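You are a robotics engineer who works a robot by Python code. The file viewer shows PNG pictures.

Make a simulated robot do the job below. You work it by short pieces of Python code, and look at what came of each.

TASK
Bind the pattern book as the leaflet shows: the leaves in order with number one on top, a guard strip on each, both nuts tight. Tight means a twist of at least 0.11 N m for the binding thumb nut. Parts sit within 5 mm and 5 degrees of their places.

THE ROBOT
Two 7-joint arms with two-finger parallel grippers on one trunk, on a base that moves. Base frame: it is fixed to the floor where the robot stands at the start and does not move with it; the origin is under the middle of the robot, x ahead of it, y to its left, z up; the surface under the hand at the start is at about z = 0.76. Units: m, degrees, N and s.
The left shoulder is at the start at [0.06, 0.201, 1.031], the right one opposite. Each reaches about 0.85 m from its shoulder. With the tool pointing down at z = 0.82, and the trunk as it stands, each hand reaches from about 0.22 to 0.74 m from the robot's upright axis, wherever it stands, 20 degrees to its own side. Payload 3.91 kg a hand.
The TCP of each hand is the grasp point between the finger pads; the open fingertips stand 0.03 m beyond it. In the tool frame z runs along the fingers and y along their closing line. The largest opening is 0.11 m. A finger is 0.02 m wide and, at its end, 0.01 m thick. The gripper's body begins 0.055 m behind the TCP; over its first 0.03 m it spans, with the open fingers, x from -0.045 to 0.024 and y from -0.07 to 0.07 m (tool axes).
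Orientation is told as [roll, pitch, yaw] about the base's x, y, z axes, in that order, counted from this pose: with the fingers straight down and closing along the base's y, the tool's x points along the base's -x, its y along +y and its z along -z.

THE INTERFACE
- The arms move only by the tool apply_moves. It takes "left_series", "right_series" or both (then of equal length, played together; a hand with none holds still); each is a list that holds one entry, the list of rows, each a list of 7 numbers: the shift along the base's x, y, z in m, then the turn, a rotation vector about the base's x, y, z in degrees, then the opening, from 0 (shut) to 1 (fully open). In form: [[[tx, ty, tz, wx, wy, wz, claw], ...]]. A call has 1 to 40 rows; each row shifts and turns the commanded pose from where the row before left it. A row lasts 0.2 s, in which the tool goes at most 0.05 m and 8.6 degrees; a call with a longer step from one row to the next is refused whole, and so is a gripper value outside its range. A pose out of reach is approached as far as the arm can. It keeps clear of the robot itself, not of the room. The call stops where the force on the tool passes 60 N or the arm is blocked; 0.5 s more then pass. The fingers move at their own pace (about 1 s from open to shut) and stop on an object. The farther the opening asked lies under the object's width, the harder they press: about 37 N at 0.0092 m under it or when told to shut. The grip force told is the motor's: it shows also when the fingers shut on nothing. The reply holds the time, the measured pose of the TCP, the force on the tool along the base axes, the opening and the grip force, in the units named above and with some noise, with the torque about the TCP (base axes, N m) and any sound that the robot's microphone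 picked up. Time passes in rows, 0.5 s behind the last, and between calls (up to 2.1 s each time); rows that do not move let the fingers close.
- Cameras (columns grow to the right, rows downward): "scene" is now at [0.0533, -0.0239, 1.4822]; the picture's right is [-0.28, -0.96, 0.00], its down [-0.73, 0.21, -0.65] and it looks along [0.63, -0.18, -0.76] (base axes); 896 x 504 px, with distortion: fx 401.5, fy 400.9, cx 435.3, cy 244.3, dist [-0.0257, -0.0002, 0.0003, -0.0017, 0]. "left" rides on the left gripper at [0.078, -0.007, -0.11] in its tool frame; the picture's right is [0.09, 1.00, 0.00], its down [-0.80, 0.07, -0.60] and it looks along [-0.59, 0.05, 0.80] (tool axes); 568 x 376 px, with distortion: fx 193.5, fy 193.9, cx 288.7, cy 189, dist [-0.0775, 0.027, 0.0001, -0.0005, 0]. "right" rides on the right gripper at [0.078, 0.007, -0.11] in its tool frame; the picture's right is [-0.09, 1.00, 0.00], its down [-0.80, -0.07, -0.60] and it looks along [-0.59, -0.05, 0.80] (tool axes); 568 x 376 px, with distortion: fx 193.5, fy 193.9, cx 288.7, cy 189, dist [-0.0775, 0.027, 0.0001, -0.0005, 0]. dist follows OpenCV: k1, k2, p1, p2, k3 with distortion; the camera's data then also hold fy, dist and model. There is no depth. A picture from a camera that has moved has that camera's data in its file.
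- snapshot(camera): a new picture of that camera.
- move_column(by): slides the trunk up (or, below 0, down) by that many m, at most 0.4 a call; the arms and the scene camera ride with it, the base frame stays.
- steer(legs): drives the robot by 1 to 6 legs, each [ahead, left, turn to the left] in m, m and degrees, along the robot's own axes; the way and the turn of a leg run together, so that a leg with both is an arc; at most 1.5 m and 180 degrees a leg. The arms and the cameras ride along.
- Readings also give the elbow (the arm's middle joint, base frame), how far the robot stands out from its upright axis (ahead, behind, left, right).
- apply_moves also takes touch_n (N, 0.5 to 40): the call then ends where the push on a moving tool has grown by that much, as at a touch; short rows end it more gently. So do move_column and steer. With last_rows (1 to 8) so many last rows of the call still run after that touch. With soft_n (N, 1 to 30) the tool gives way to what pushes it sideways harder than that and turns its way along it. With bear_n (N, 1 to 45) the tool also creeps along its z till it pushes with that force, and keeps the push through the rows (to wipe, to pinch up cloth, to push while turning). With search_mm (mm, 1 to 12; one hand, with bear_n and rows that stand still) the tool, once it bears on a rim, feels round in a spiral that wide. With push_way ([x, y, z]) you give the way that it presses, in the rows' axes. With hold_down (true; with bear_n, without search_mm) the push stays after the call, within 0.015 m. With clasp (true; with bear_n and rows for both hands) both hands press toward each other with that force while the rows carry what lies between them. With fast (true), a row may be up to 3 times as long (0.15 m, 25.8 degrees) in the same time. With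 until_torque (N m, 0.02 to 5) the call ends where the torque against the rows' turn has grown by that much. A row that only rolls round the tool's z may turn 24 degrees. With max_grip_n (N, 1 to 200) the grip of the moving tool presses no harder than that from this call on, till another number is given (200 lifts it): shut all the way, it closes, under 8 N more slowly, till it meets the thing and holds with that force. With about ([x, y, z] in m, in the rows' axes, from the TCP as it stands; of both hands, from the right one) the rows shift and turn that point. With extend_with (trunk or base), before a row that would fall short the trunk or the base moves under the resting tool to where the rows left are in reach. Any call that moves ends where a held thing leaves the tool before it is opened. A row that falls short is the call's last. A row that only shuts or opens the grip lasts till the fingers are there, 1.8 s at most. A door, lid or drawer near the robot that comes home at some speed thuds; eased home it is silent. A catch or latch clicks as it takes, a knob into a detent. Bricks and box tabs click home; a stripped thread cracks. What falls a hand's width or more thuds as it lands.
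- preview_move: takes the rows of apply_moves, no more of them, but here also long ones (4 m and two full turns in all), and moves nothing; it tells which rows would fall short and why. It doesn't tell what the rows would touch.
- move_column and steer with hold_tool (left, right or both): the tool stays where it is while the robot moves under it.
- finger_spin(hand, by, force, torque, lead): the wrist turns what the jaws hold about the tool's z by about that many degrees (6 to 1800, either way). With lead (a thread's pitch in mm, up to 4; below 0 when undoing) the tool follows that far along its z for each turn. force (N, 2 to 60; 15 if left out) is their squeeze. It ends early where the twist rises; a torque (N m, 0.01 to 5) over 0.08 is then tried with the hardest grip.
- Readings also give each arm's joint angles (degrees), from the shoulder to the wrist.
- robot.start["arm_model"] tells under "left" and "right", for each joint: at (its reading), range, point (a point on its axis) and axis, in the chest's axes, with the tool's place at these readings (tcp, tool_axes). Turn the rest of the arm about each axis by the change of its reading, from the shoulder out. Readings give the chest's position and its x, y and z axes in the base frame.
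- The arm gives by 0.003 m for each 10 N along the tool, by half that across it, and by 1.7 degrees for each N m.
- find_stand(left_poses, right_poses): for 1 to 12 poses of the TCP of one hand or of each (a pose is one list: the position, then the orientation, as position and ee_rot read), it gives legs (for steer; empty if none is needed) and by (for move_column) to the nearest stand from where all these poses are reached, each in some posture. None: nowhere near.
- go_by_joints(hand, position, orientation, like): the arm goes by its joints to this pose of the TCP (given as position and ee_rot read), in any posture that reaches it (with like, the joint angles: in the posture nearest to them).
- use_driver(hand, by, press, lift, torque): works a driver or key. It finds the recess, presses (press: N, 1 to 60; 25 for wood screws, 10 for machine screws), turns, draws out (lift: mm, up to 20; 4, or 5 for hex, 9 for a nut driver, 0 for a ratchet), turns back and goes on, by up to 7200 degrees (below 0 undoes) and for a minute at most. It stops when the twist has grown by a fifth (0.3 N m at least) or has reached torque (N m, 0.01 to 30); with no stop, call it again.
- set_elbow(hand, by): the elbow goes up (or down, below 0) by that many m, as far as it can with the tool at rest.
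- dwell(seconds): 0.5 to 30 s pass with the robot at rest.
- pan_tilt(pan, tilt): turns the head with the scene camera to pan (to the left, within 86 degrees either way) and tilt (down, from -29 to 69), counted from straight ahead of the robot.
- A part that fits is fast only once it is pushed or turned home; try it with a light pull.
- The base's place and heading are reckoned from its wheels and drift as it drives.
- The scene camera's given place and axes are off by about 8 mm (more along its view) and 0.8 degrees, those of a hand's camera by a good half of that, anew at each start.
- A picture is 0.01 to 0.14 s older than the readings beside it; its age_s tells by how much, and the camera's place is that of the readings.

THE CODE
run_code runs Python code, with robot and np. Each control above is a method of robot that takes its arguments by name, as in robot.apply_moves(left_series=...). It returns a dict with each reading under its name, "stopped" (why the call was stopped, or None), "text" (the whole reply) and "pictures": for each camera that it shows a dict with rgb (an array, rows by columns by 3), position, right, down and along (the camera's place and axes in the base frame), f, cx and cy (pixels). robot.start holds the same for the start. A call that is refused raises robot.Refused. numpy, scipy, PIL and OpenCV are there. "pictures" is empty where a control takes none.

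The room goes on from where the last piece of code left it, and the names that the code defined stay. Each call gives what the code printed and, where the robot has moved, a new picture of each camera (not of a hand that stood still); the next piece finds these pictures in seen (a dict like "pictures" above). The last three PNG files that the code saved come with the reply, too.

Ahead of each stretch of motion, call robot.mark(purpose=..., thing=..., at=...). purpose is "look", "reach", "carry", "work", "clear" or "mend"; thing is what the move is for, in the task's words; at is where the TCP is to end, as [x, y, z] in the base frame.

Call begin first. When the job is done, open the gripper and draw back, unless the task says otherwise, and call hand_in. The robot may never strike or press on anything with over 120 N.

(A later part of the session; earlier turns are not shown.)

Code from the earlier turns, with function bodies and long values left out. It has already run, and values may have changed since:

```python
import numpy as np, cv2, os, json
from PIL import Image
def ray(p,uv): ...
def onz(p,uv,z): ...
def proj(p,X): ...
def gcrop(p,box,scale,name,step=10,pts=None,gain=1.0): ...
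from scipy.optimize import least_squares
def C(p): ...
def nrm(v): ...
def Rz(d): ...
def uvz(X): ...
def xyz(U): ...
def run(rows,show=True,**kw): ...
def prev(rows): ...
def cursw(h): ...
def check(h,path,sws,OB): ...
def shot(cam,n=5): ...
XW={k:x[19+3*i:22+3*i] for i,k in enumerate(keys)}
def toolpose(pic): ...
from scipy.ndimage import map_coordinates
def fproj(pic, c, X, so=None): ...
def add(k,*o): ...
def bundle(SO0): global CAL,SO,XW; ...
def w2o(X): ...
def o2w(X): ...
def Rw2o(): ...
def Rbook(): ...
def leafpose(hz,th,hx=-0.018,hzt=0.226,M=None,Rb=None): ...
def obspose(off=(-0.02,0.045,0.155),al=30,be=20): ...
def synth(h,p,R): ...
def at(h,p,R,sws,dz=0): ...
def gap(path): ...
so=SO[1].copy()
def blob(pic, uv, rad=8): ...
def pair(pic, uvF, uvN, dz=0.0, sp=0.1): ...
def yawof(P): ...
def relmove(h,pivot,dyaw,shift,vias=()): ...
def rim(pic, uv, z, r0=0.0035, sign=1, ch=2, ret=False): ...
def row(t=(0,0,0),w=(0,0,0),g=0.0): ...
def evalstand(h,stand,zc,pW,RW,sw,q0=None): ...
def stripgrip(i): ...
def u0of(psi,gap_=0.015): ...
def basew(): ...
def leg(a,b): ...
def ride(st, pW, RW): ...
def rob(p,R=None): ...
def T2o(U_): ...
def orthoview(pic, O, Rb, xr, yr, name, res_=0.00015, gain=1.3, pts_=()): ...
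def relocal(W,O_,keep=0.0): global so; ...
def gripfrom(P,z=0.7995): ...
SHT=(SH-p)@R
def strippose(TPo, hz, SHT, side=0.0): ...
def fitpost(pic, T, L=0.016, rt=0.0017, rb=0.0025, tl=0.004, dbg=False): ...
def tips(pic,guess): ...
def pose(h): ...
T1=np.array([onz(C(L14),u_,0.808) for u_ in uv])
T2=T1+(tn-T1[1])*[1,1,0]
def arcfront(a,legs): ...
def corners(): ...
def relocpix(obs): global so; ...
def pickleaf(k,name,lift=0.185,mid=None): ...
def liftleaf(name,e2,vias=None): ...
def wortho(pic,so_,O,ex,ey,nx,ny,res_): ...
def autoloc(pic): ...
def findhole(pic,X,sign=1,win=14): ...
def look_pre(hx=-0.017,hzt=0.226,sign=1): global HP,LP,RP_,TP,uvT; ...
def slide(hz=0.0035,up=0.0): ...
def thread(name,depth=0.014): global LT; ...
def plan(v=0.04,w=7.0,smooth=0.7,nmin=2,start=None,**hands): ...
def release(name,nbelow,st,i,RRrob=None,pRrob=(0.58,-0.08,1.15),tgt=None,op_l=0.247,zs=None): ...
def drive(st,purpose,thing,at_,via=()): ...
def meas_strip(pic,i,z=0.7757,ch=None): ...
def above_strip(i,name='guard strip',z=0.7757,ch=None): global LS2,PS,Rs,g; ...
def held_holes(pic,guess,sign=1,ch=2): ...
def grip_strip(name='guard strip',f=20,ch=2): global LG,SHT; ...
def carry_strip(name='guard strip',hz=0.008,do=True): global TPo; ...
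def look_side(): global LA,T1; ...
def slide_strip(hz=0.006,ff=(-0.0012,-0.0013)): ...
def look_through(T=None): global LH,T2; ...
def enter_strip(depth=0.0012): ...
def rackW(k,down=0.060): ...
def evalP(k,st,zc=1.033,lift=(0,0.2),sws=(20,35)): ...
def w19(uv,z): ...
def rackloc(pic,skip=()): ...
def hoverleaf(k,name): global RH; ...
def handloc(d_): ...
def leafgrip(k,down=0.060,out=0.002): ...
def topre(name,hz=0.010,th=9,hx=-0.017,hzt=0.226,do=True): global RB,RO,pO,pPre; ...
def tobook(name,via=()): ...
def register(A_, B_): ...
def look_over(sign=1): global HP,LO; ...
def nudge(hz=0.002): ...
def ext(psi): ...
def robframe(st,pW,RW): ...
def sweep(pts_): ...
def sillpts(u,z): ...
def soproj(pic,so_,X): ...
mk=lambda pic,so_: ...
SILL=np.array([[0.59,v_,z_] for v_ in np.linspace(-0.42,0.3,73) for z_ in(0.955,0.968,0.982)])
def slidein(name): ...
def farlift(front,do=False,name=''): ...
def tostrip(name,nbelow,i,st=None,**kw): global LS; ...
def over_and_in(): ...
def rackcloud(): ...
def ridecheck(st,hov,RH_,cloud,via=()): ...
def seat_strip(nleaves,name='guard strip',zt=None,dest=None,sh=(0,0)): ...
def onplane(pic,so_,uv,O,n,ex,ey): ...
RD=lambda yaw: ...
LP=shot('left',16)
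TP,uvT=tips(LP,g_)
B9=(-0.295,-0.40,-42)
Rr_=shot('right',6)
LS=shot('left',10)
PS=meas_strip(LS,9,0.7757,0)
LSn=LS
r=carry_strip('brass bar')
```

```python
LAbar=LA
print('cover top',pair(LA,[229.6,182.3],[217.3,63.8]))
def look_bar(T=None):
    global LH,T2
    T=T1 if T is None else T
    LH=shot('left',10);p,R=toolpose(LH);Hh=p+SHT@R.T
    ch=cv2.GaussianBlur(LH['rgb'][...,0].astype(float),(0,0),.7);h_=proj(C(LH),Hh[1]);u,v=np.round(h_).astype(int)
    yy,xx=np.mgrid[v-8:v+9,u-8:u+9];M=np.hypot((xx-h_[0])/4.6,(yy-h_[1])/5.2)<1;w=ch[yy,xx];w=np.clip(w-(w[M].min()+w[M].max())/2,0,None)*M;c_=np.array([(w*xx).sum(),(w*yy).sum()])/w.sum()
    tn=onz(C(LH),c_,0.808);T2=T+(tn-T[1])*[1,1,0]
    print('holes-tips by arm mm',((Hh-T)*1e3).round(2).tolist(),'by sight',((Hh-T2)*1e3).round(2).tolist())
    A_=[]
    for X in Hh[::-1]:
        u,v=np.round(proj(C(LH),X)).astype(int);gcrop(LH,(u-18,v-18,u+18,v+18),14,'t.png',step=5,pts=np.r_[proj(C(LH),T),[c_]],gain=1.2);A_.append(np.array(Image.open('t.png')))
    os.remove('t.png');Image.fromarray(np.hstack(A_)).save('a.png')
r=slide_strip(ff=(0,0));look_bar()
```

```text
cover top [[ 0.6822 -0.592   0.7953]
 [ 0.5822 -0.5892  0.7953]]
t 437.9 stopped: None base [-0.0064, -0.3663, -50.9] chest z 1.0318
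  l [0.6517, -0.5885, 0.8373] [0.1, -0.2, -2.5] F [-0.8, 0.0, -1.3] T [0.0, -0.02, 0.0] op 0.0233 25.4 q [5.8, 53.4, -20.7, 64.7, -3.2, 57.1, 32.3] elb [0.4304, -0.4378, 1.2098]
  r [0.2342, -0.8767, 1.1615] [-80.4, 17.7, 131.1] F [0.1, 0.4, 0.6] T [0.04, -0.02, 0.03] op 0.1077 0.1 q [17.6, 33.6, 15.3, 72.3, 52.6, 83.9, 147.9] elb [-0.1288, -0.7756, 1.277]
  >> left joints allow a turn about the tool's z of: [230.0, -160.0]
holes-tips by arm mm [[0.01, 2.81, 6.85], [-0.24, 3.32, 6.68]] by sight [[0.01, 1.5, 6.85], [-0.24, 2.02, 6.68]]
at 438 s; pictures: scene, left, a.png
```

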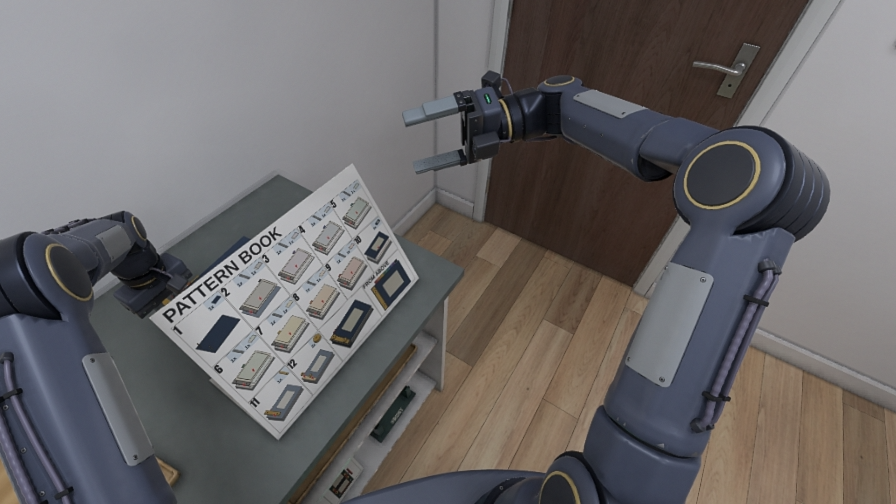

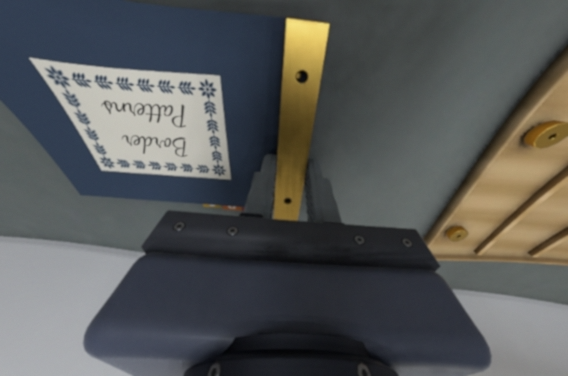

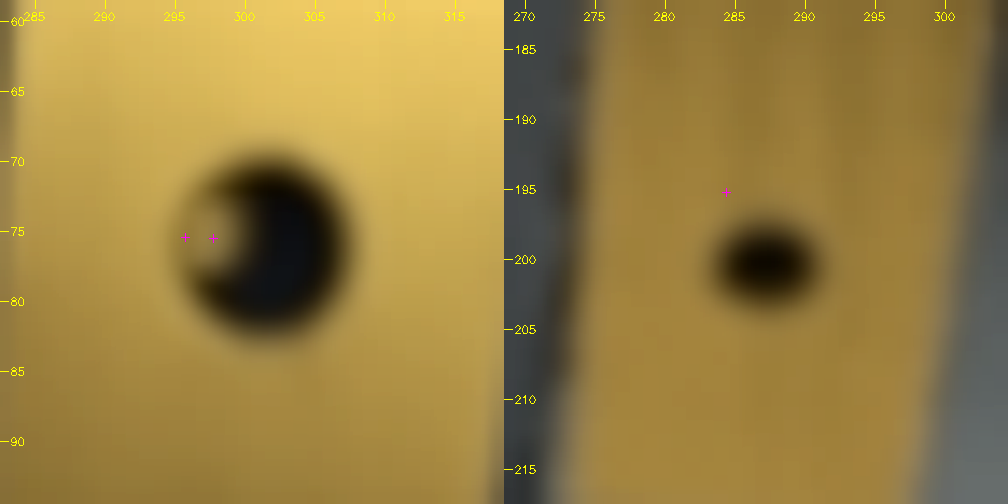

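```python
T2=T2+[0,-0.0003,0]
r=enter_strip();look_bar(T2)
print('strip 8 top',pair(LP,[280.5,115.0],[389.2,116.3]),TP)
```

```text
t 439.0 stopped: None base [-0.0064, -0.3663, -50.9] chest z 1.0318
  l [0.6498, -0.5901, 0.8279] [0.0, -0.2, -2.1] F [0.1, -0.3, -1.2] T [0.0, -0.02, -0.02] op 0.0233 25.5 q [6.0, 54.5, -20.6, 64.4, -3.0, 56.5, 32.9] elb [0.4314, -0.4391, 1.2043]
  r [0.2342, -0.8768, 1.1614] [-80.4, 17.7, 131.1] F [0.3, -0.5, -0.6] T [-0.01, 0.01, 0.04] op 0.1077 0.1 q [17.6, 33.7, 15.3, 72.3, 52.6, 83.9, 147.9] elb [-0.1288, -0.7756, 1.277]
  >> left joints allow a turn about the tool's z of: [230.0, -160.0]
holes-tips by arm mm [[-1.1, -1.44, -2.59], [-1.38, -1.64, -2.55]] by sight [[0.14, -0.04, -2.59], [-0.13, -0.24, -2.55]]
strip 8 top [[ 0.6793 -0.5992  0.7911]
 [ 0.5794 -0.595   0.7911]] [[ 0.6796 -0.5991  0.8085]
 [ 0.5796 -0.5954  0.8085]]
at 439 s; pictures: scene, left, a.png
```

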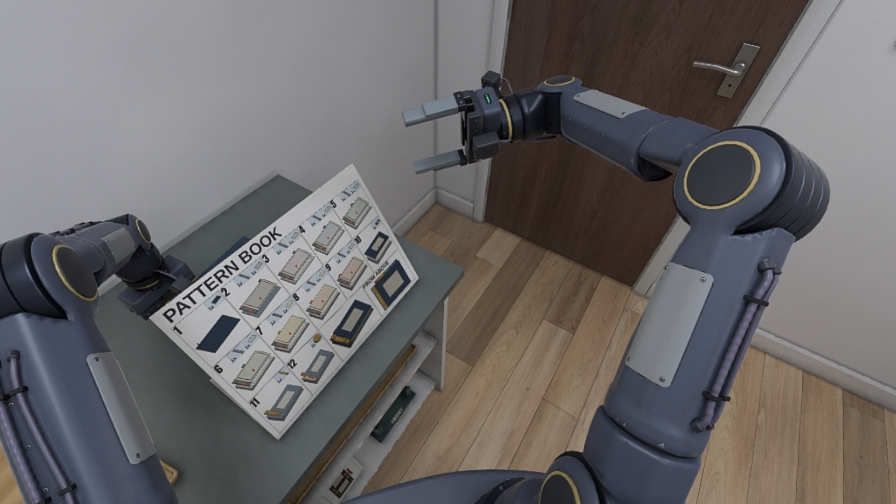

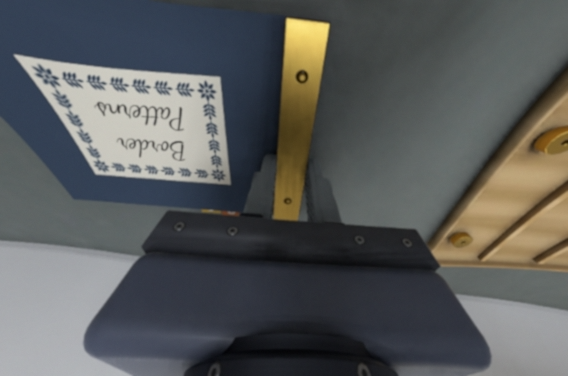

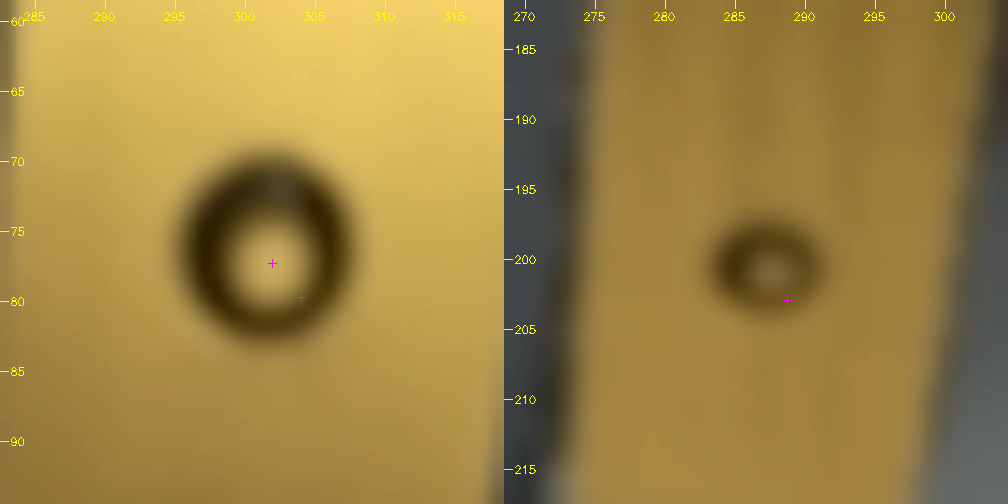

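```python
A_=[]
for pic,uv in [(LSn,(305,20)),(LSn,(432,35)),(LAbar,(489,130)),(LH,(459,240))]:
    gcrop(pic,(uv[0]-24,uv[1]-20,uv[0]+24,uv[1]+20),12,'t.png',step=5,gain=1.1);A_.append(np.array(Image.open('t.png')))
os.remove('t.png');Image.fromarray(np.vstack([np.hstack(A_[:2]),np.hstack(A_[2:])])).save('a.png')
print(w2o(XW['nut']),w2o(XW['nut2']))
```

```text
[ 0.6192 -0.3442  0.7765] [ 0.7651 -0.3446  0.7763]
at 439 s; pictures: a.png
```

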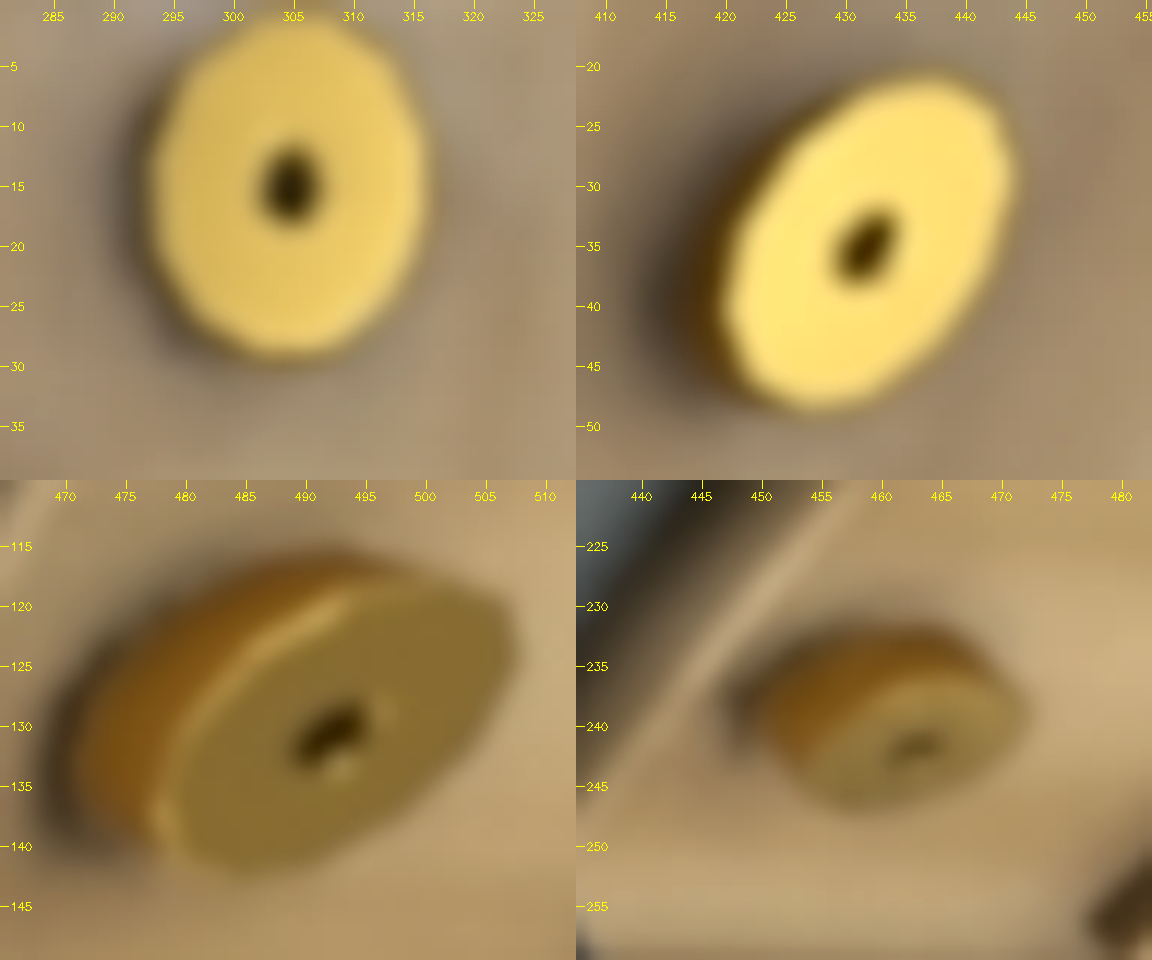

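```python
def tri(obs):
    A=np.zeros((3,3));b=np.zeros(3)
    for pic,uv in obs:
        c_=C(pic);d_=ray(c_,[uv])[0];d_=d_/np.linalg.norm(d_);M=np.eye(3)-np.outer(d_,d_);A+=M;b+=M@c_['position']
    X=np.linalg.solve(A,b);return X,[np.round(proj(C(pic),X)-uv,2).tolist() for pic,uv in obs]
NN,res=tri([(LSn,(431.7,35.1)),(LAbar,(492.5,131.0))]);print(NN,res)
NF,res=tri([(LSn,(304.8,15.0)),(LH,(463.0,241.8))]);print(NF,res)
A_=[]
for pic,X in [(LSn,NF),(LSn,NN),(LAbar,NN)]:
    A_.append(orthoview(pic,X,np.eye(3),(-.025,.025),(-.025,.025),None,res_=0.00011,gain=1.1))
Image.fromarray(np.hstack(A_)).save('a.png');print(C(LAbar)['position']-NN)
```

```text
[ 0.6194 -0.3424  0.7783] [[-0.34, -0.39], [0.84, -0.36]]
[ 0.7644 -0.342   0.7779] [[-0.18, -0.23], [0.2, -0.1]]
[-0.0475 -0.198   0.1724]
at 439 s; pictures: a.png
```

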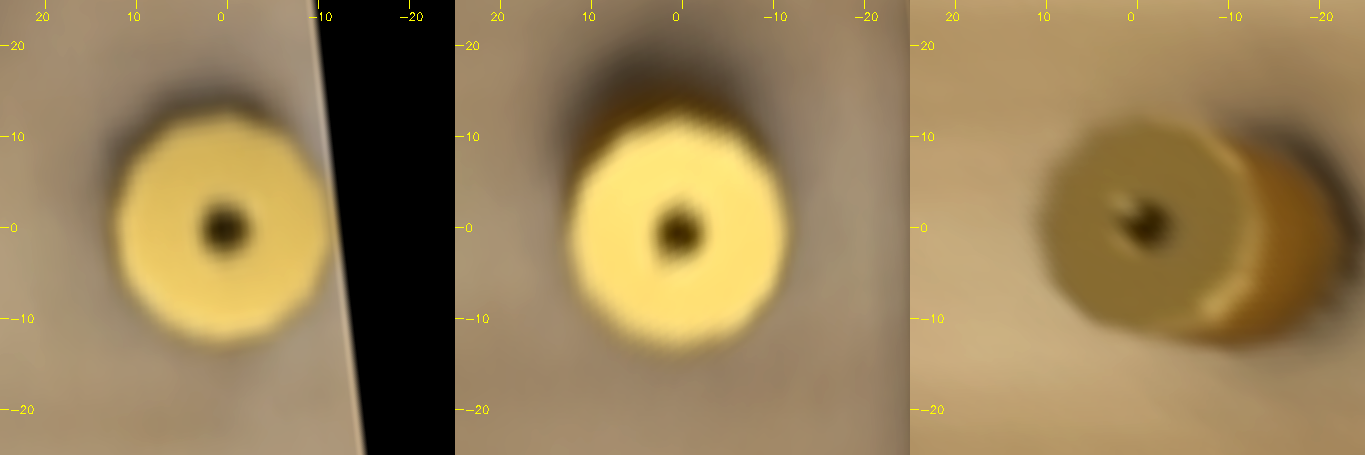

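```python
ZN=0.7768
NF=onz(C(LSn),(304.8,15.0),ZN);NN=onz(C(LSn),(431.7,35.1),ZN);print(NF,NN)
r=run({'left':[row([0,0,-0.0012]),row([0,0,-0.001])]},touch_n=5)
p,R=pose('left');RN=RD(-2.0);pe=NF*[1,1,0]+[0,0,0.826]
robot.mark(purpose='clear',thing='brass bar',at=list(map(float,p+[0,0,0.04])))
r=run({'left':[row(g=0.27),row(g=0.27),row([0,0,0.008],g=0.28),row([0,0,0.018],g=0.3)]})
LB=shot('left',8);gcrop(LB,(240,10,360,230),4,'b.png',gain=1.2)
```

```text
[ 0.7642 -0.342   0.7768] [ 0.618  -0.3423  0.7768]
t 439.7 stopped: None base [-0.0064, -0.3663, -50.9] chest z 1.0318
  l [0.6516, -0.5911, 0.8275] [0.0, -0.2, -2.1] F [0.9, -0.2, -0.5] T [0.0, -0.05, -0.02] op 0.0233 25.5 q [6.1, 54.8, -20.6, 64.0, -2.9, 56.5, 32.8] elb [0.4305, -0.4418, 1.2046]
  r [0.2342, -0.8768, 1.1615] [-80.4, 17.7, 131.1] F [-0.4, 0.4, 0.3] T [-0.01, 0.02, 0.03] op 0.1077 0.1 q [17.6, 33.7, 15.3, 72.3, 52.6, 83.9, 147.9] elb [-0.1288, -0.7756, 1.277]
  >> left joints allow a turn about the tool's z of: [230.0, -160.0]
t 441.4 stopped: None base [-0.0064, -0.3663, -50.9] chest z 1.0318
  l [0.6525, -0.59, 0.8519] [0.1, -0.1, -2.1] F [0.2, -0.4, -0.5] T [-0.02, -0.01, -0.02] op 0.0333 0.0 q [5.2, 52.5, -20.9, 63.6, -3.2, 59.4, 32.9] elb [0.4259, -0.4344, 1.2155]
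  r [0.2342, -0.8768, 1.1614] [-80.4, 17.7, 131.1] F [-0.9, -0.2, -0.2] T [0.01, -0.04, 0.01] op 0.1077 0.0 q [17.6, 33.7, 15.3, 72.3, 52.5, 83.9, 147.9] elb [-0.1288, -0.7756, 1.277]
  >> left joints allow a turn about the tool's z of: [230.0, -160.0]
at 441 s; pictures: scene, left, b.png
```

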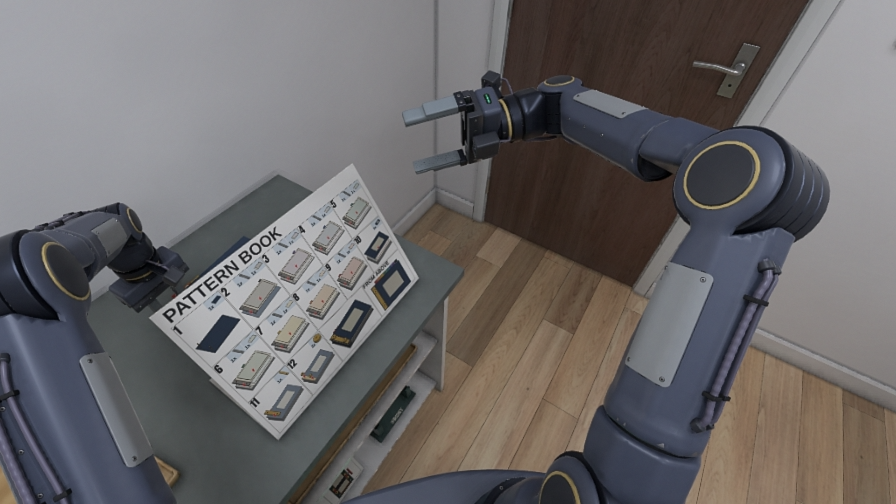

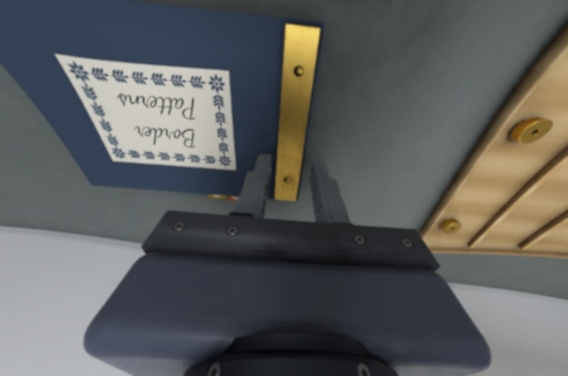

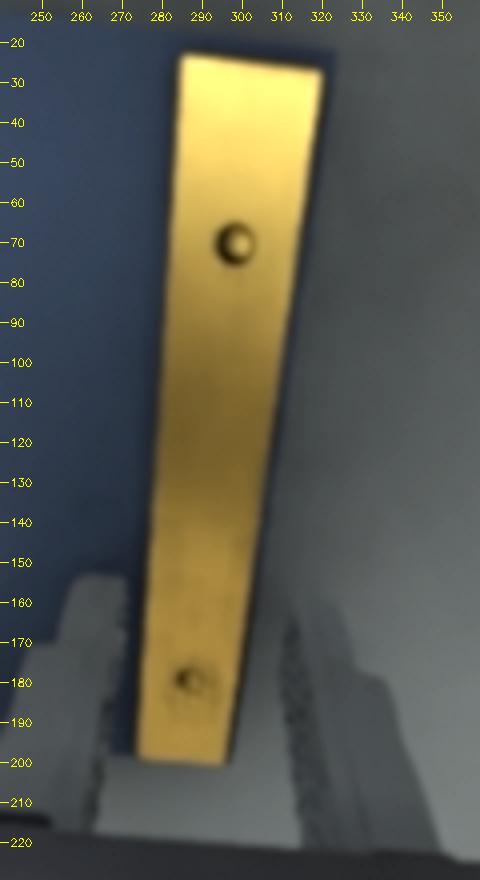

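```python
p,R=pose('left')
robot.mark(purpose='reach',thing='binding thumb nut',at=list(map(float,NF*[1,1,0]+[0,0,0.7995])))
rows,path=plan(left=[(p+(pe-p)*[.75,.8,0]+[0,0,0.002],RN,0.32),(pe,RN,0.32)]);t=prev(rows);assert 'every row' in t['text']
r=run(rows)
def nutfit(pic,X,r0=0.012,ch=None,show=None):
    # outline of the nut's top face on the level plane through X; the far half only sees the tray behind it
    c_=C(pic);im=pic['rgb'].astype(float);g=(im[...,0]-im[...,2])/(im.sum(2)+30);X=np.array(X,float)
    an=np.linspace(0,2*np.pi,72,endpoint=False);D=np.c_[np.cos(an),np.sin(an),0*an];rs=np.linspace(r0-.004,r0+.004,81)
    to=nrm((c_['position']-X)*[1,1,0])
    for it in range(3):
        q=proj(c_,(X+D[:,None]*rs[None,:,None]).reshape(-1,3));v=map_coordinates(g,[q[:,1],q[:,0]],order=3).reshape(72,-1)
        dv=np.clip(-np.gradient(v,axis=1),0,None);dv=np.clip(dv-.5*dv.max(1,keepdims=True),0,None);rr=(dv*rs).sum(1)/np.maximum(dv.sum(1),1e-9);m=D@to<0.05
        A_=np.c_[np.ones(72),D[:,:2]];co=least_squares(lambda k:(A_@k-rr*1e3)[m],[r0*1e3,0,0],loss='soft_l1',f_scale=.2).x/1e3;X=X+[co[1],co[2],0]
    return X,co[0]
LN=shot('left',10);p,R=toolpose(LN)
X,r0=nutfit(LN,NF);print('outline',X,r0,'minus tool',(X-p)*1e3)
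orthoview(LN,p*[1,1,0]+[0,0,ZN],np.eye(3),(-.04,.03),(-.045,.045),'a.png',res_=0.0001,gain=1.1,pts_=[X]+[X+r0*np.array([np.cos(a),np.sin(a),0]) for a in np.arange(0,6.28,.5236)]);
```

```text
preview: every row is in reach
t 444.2 stopped: None base [-0.0064, -0.3663, -50.9] chest z 1.0318
  l [0.7614, -0.3404, 0.8276] [-0.3, 0.2, -2.1] F [0.0, -0.2, 0.6] T [-0.02, 0.0, 0.01] op 0.0354 0.1 q [35.6, 50.0, -18.2, 55.7, 0.3, 61.2, 2.8] elb [0.4881, -0.3122, 1.1863]
  r [0.2347, -0.8762, 1.1616] [-80.4, 17.7, 131.2] F [-0.5, 0.0, 0.6] T [-0.02, -0.01, -0.04] op 0.1077 0.0 q [17.6, 33.7, 15.3, 72.2, 52.5, 83.9, 147.9] elb [-0.1263, -0.7757, 1.2782]
  >> left joints allow a turn about the tool's z of: [190.0, -190.0]
outline [ 0.7623 -0.3472  0.7768] 0.012730634824594743 minus tool [  0.5885  -7.872  -50.175 ]
at 444 s; pictures: scene, left, a.png
```

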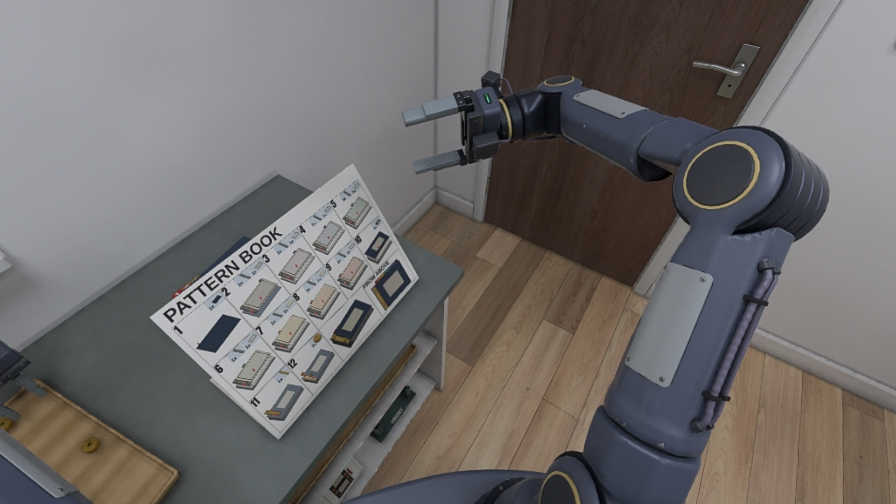

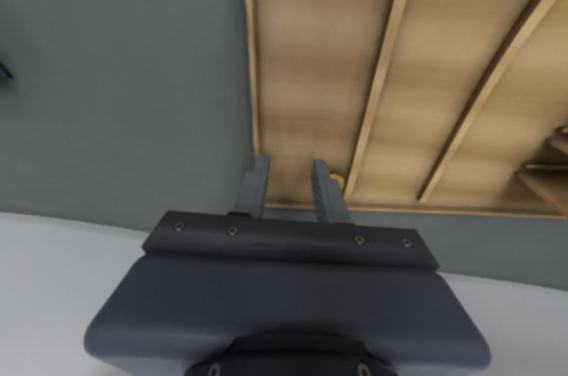

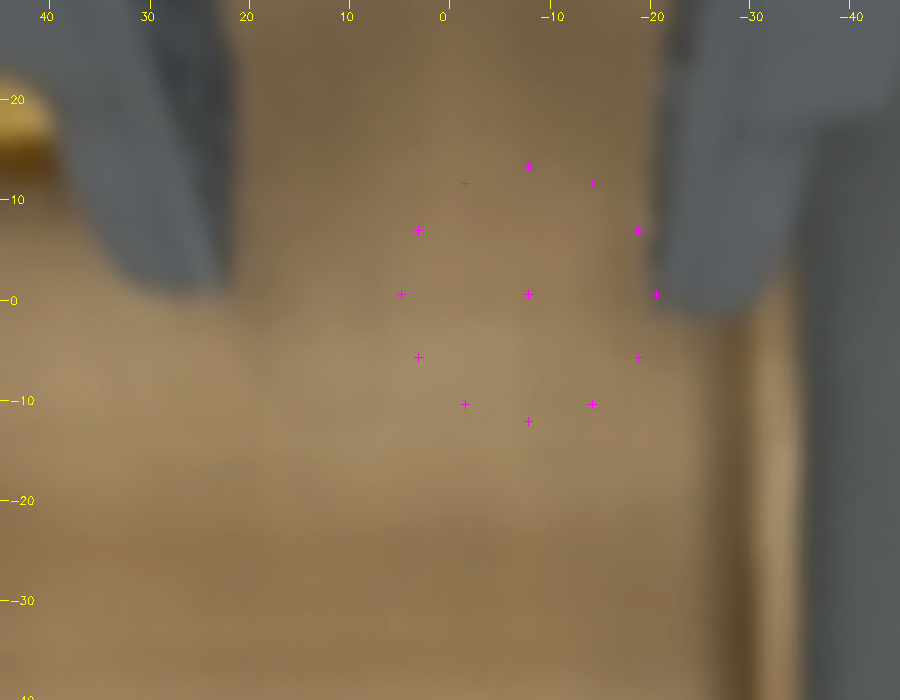

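```python
print(path['left'][0].round(4));print(r['text'])
gcrop(LN,(290,140,400,230),10,'a.png',gain=1.3)
gcrop(LB,(400,100,568,260),6,'b.png',gain=1.3,pts=proj(C(LB),np.array([NF,NN])))
Sn=shot('scene',8);gcrop(Sn,(0,330,190,504),5,'c.png',gain=1.4)
```

```text
[[ 0.6534 -0.5921  0.8517]
 [ 0.6585 -0.5797  0.8518]
 [ 0.6687 -0.5551  0.8521]
 [ 0.6815 -0.5243  0.8524]
 [ 0.6943 -0.4935  0.8527]
 [ 0.7071 -0.4627  0.853 ]
 [ 0.7199 -0.432   0.853 ]
 [ 0.7331 -0.402   0.8505]
 [ 0.7469 -0.3739  0.8421]
 [ 0.7584 -0.3525  0.8317]
 [ 0.7642 -0.342   0.826 ]]
time_s: 444.2
left_position: [0.7614, -0.3404, 0.8276]
left_ee_rot: [-0.3, 0.2, -2.1]
left_contact_force: [0.0, -0.2, 0.6]
left_wrist_torque: [-0.02, 0.0, 0.01]
left_opening: 0.0354
left_grasp_force: 0.1
left_joint angles: [35.6, 50.0, -18.2, 55.7, 0.3, 61.2, 2.8]
left_elbow: [0.4881, -0.3122, 1.1863]
right_position: [0.2347, -0.8762, 1.1616]
right_ee_rot: [-80.4, 17.7, 131.2]
right_contact_force: [-0.5, 0.0, 0.6]
right_wrist_torque: [-0.02, -0.01, -0.04]
right_opening: 0.1077
right_grasp_force: 0.0
right_joint angles: [17.6, 33.7, 15.3, 72.2, 52.5, 83.9, 147.9]
right_elbow: [-0.1263, -0.7757, 1.2782]
left joints allow a turn about the tool's z of: [190.0, -190.0]
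trunk travel left (down, up): [-0.476, 0.114]
robot x, y, heading: [-0.0064, -0.3663, -50.9]
stands out: [0.646, 0.287, 0.669, 0.419]
chest position: [-0.0046, -0.3697, 1.0318]
chest axes: [[0.6321, -0.7749, -0.0023], [0.7749, 0.6321, -0.0006], [0.0019, -0.0013, 1.0]]
head pan, tilt: [-15.0, 48.0]
at 444 s; pictures: a.png, b.png, c.png
```

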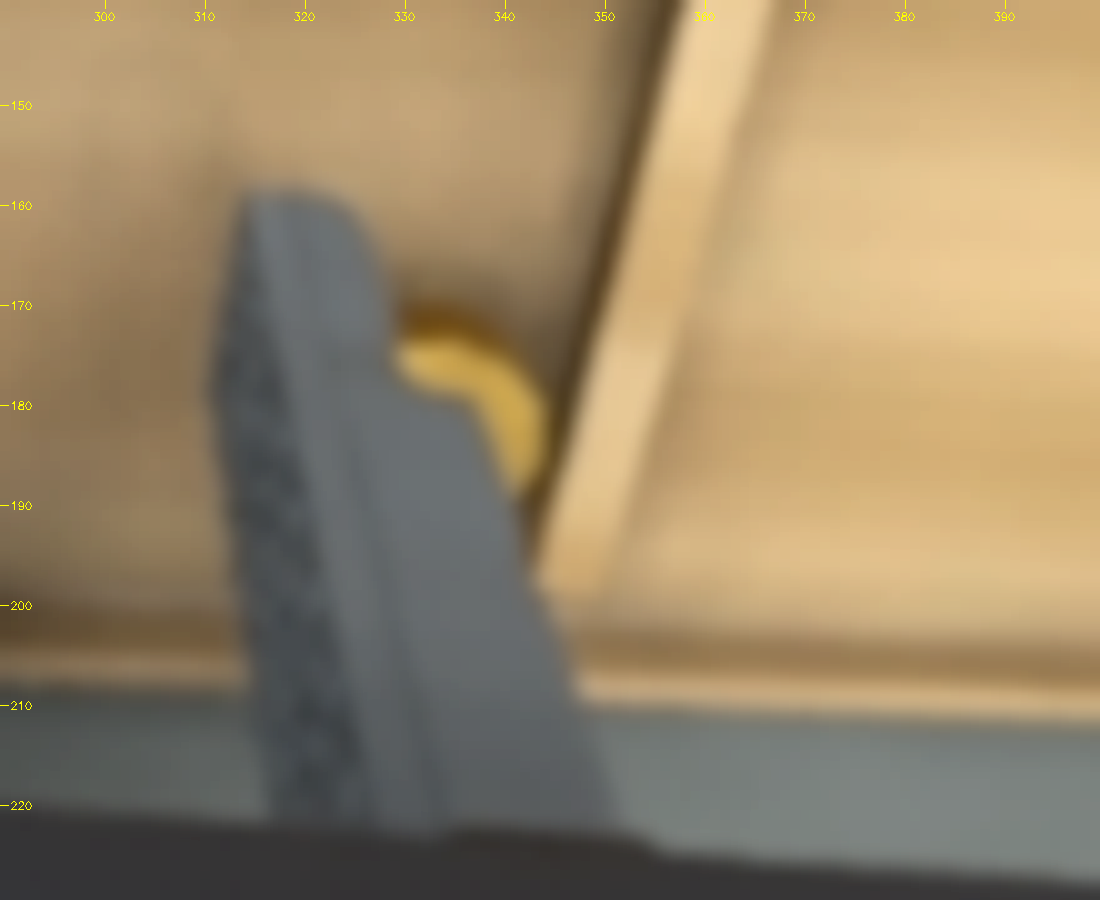

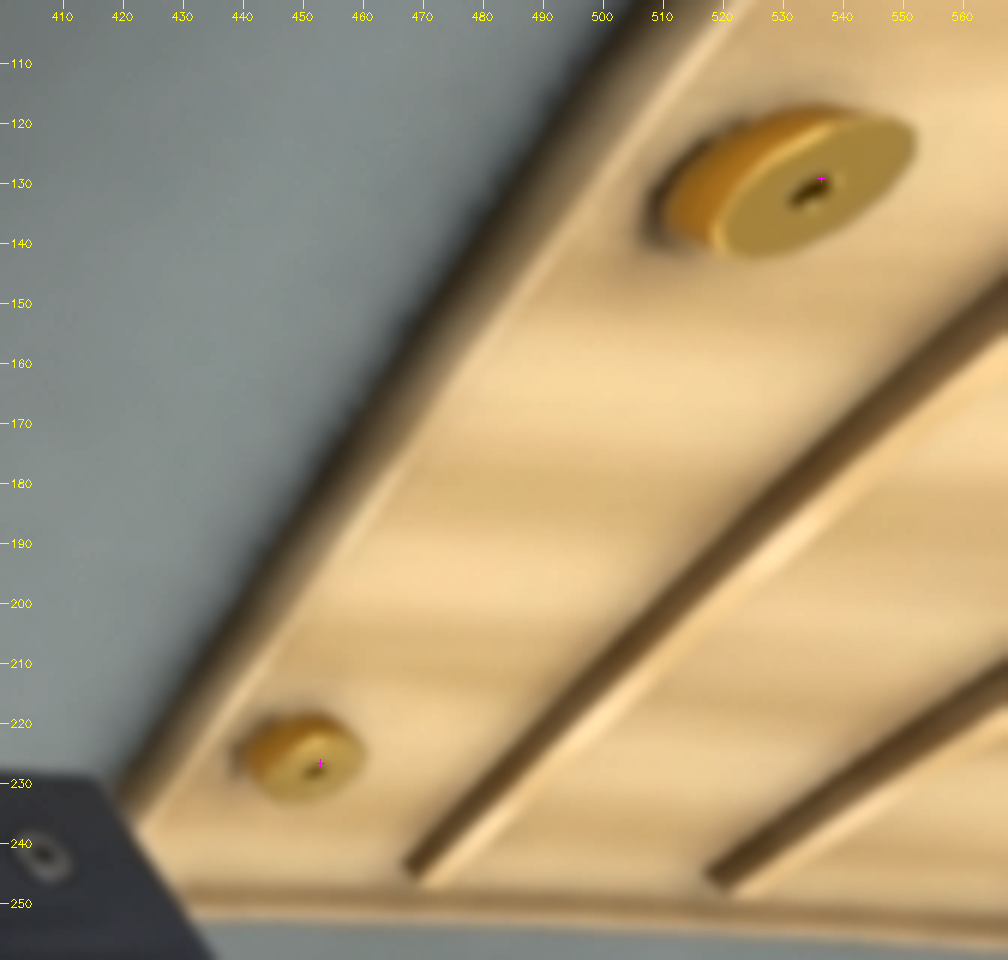

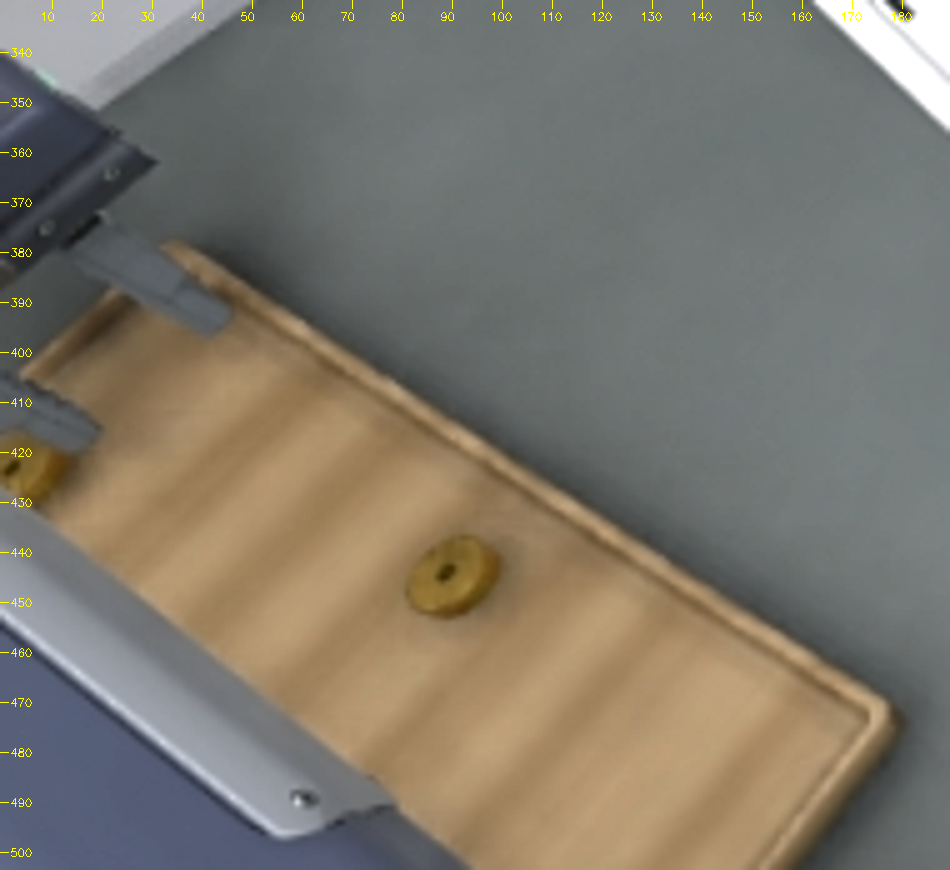

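```python
Xs=onz(C(Sn),(2.2,423.0),ZN);Xs0=onz(C(Sn),(89.3,444.0),ZN);print('scene',Xs,'near nut',Xs0,NN)
E=np.array([onz(C(LN),uv,ZN) for uv in [(330,173.8),(334,173.5),(338,174.6),(342,177.5),(344,181.5),(343.6,186),(341.5,189)]])
c_=least_squares(lambda k:np.linalg.norm(E[:,:2]-k,axis=1)-0.012,E[:,:2].mean(0)+[0.006,-0.006]);print(c_.x,c_.fun*1e3)
NF=np.r_[c_.x,ZN]
orthoview(LN,NF,np.eye(3),(-.05,.05),(-.06,.04),'a.png',res_=0.00011,gain=1.2,pts_=[NF+0.012*np.array([np.cos(a),np.sin(a),0]) for a in np.arange(0,6.28,.5236)]);
print(uvz(o2w(NF)),'rail yaw',yawof(np.array([onz(C(LN),uv,0.7737) for uv in [(343.5,197),(393.5,2)]])))
```

```text
scene [ 0.7914 -0.2969  0.7768] near nut [ 0.6181 -0.3438  0.7768] [ 0.618  -0.3423  0.7768]
[ 0.7899 -0.2941] [ 0.6108  0.3081 -0.223  -0.4529 -0.1507  0.3883  0.4618]
[ 0.4825 -0.2103  0.7768] rail yaw 0.9570136290699434
at 444 s; pictures: a.png
```

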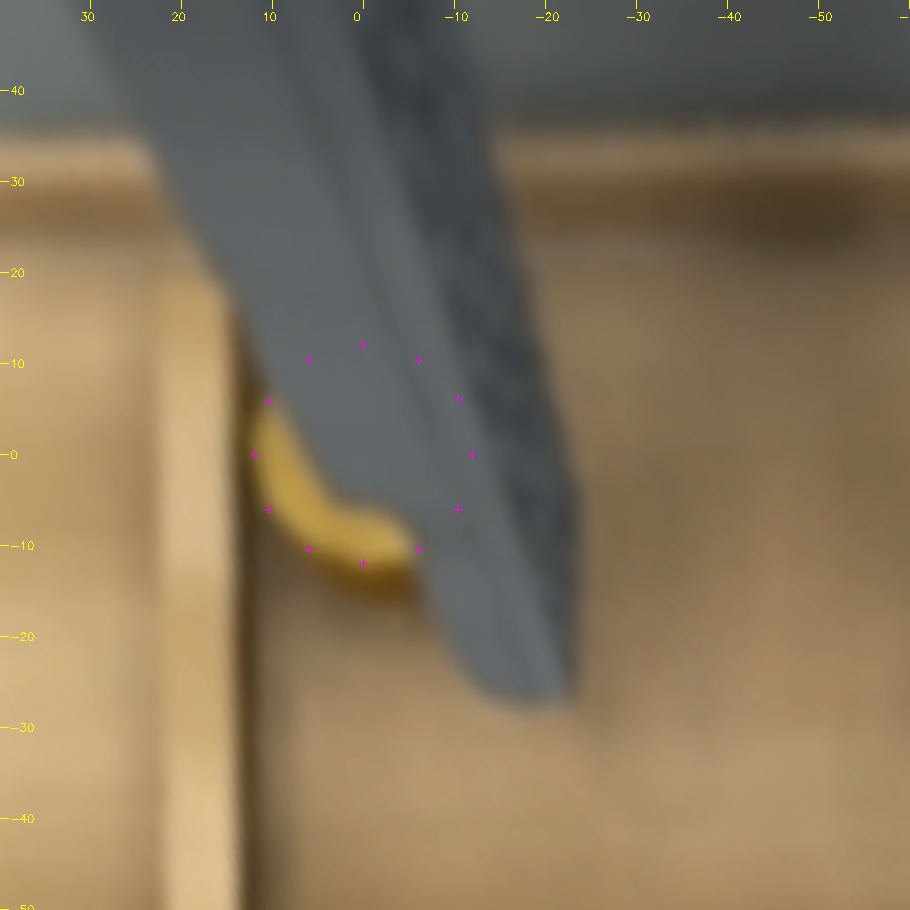

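```python
RN=RD(91.0);pe=NF*[1,1,0]+[0,-0.0005,0.820]
robot.mark(purpose='mend',thing='binding thumb nut',at=list(map(float,NF*[1,1,0]+[0,0,0.7995])))
rows,path=plan(w=8.0,left=[(pe,RN,0.28)]);check('left',path,(3,),w2o(xyz(SILL)));t=prev(rows);assert 'every row' in t['text']
r=run(rows)
LN=shot('left',10);p,R=toolpose(LN)
X,r0=nutfit(LN,NF);print('outline',X,r0,'minus tool',(X-p)*1e3)
orthoview(LN,p*[1,1,0]+[0,0,ZN],Rz(90),(-.03,.03),(-.045,.045),'a.png',res_=0.0001,gain=1.1,pts_=[X]+[X+r0*np.array([np.cos(a),np.sin(a),0]) for a in np.arange(0,6.28,.5236)]);
```

```text
left sw 3 clear [0.371 0.351 0.066 0.037 0.034] err 0.0 qmin [ 37.  50. -14.  45.  -3.  61.   5.] qmax [ 44.  54. -12.  55.  -3.  66.  93.]
preview: every row is in reach
t 447.5 stopped: None base [-0.0064, -0.3663, -50.9] chest z 1.0318
  l [0.789, -0.2955, 0.8191] [0.2, -0.2, 90.9] F [0.2, 0.6, 0.3] T [0.0, 0.0, 0.0] op 0.0316 0.1 q [36.1, 56.9, -34.1, 44.8, 17.2, 67.2, 85.0] elb [0.5042, -0.3249, 1.1521]
  r [0.2347, -0.8762, 1.1616] [-80.4, 17.7, 131.2] F [0.1, 0.4, 0.5] T [-0.06, 0.02, 0.0] op 0.1077 0.1 q [17.6, 33.7, 15.3, 72.2, 52.5, 83.9, 147.9] elb [-0.1263, -0.7757, 1.2782]
  >> left joints allow a turn about the tool's z of: [280.0, -90.0]
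outline [ 0.7921 -0.2935  0.7768] 0.013326241485981329 minus tool [  1.657    3.2278 -44.68  ]
at 447 s; pictures: scene, left, a.png
```

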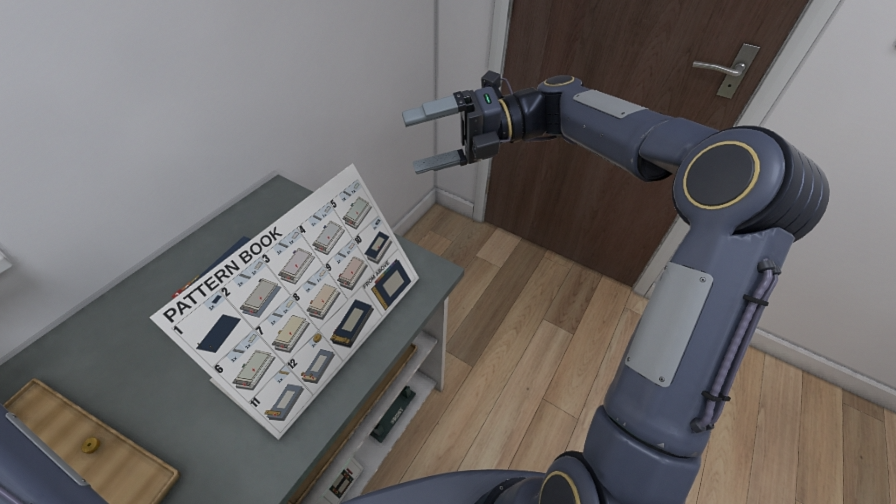

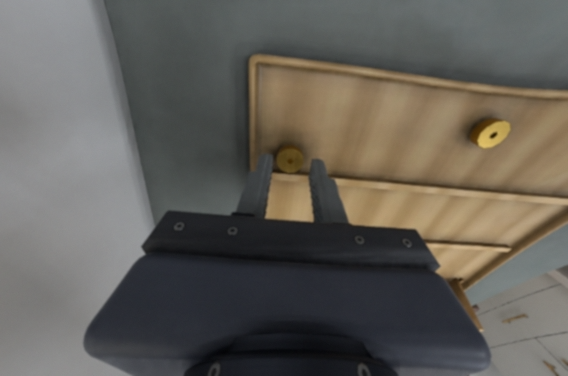

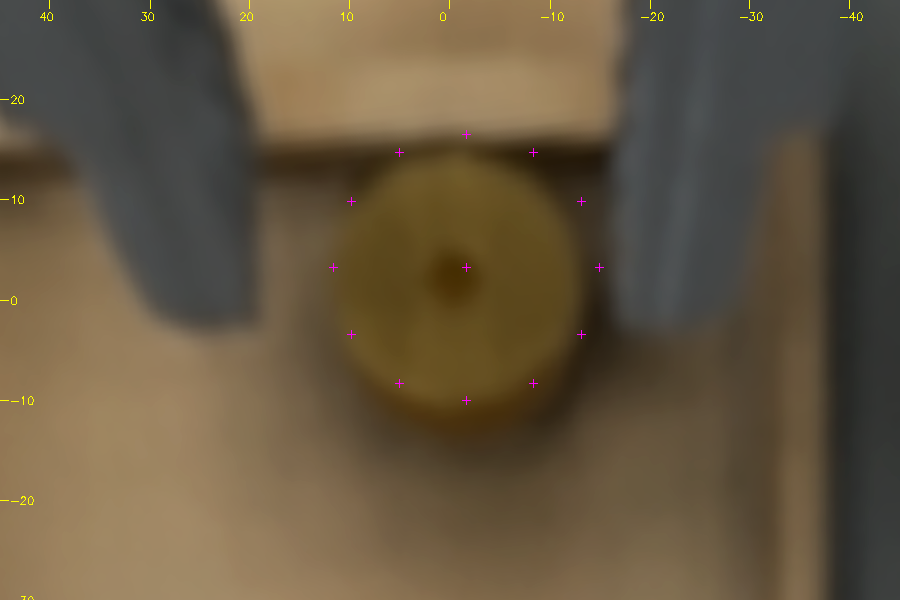

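```python
def nutfit(pic,X,r0=0.012,w=0.003):
    # outline of the nut's top face on the level plane through X, from the step in green
    c_=C(pic);im=pic['rgb'].astype(float);X=np.array(X,float)
    an=np.linspace(0,2*np.pi,72,endpoint=False);D=np.c_[np.cos(an),np.sin(an),0*an];rs=np.linspace(r0-w,r0+w,61);g=im[...,1]-im[...,2]
    for it in range(4):
        q=proj(c_,(X+D[:,None]*rs[None,:,None]).reshape(-1,3));v=map_coordinates(g,[q[:,1],q[:,0]],order=3).reshape(72,-1)
        dv=np.clip(-np.gradient(v,axis=1),0,None);wt=dv.max(1);dv=np.clip(dv-.5*dv.max(1,keepdims=True),0,None);rr=(dv*rs).sum(1)/np.maximum(dv.sum(1),1e-9)
        A_=np.c_[np.ones(72),D[:,:2]];co=least_squares(lambda k:(A_@k-rr*1e3)*np.sqrt(wt/wt.mean()),[r0*1e3,0,0],loss='soft_l1',f_scale=.2).x/1e3;X=X+[co[1],co[2],0]
    return X,co[0]
X,r0=nutfit(LN,p*[1,1,0]+[0.0009,0.0019,ZN]);print((X-p)*1e3,r0)
d_=np.array([0.0009,0.0018,0.7995-0.8205])
r=run({'left':[row([d_[0],d_[1],d_[2]*.25],g=.28),row([0,0,d_[2]*.45],g=.28),row([0,0,d_[2]*.3],g=.28),row(g=.28),row(g=0.0)]},max_grip_n=20)
LG=shot('left',12);p,R=toolpose(LG);X,r0=nutfit(LG,p*[1,1,0]+[0,0,ZN]);print(p,(X-p)@R*1e3,r0)
orthoview(LG,p*[1,1,0]+[0,0,ZN],Rz(90),(-.03,.03),(-.045,.045),'a.png',res_=0.0001,gain=1.8,pts_=[X]+[X+r0*np.array([np.cos(a),np.sin(a),0]) for a in np.arange(0,6.28,.5236)]);
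```

```text
[  0.4354   1.176  -44.68  ] 0.012797221447937778
t 449.4 stopped: None base [-0.0064, -0.3663, -50.9] chest z 1.0318
  l [0.791, -0.2942, 0.7977] [-0.1, -0.4, 90.8] F [-0.9, -0.1, -0.2] T [0.02, 0.01, 0.02] op 0.0243 17.3 q [37.0, 59.0, -33.7, 44.4, 17.5, 65.1, 84.8] elb [0.5072, -0.3248, 1.138]
  r [0.2347, -0.8762, 1.1616] [-80.4, 17.7, 131.2] F [1.0, 0.6, 0.6] T [-0.01, 0.01, 0.01] op 0.1077 0.0 q [17.6, 33.7, 15.3, 72.2, 52.5, 83.9, 147.9] elb [-0.1263, -0.7757, 1.2782]
  >> left joints allow a turn about the tool's z of: [270.0, -90.0]
[ 0.7901 -0.2953  0.7985] [ 2.0426 -0.4412 21.6463] 0.0130202142343974
at 449 s; pictures: scene, left, a.png
```

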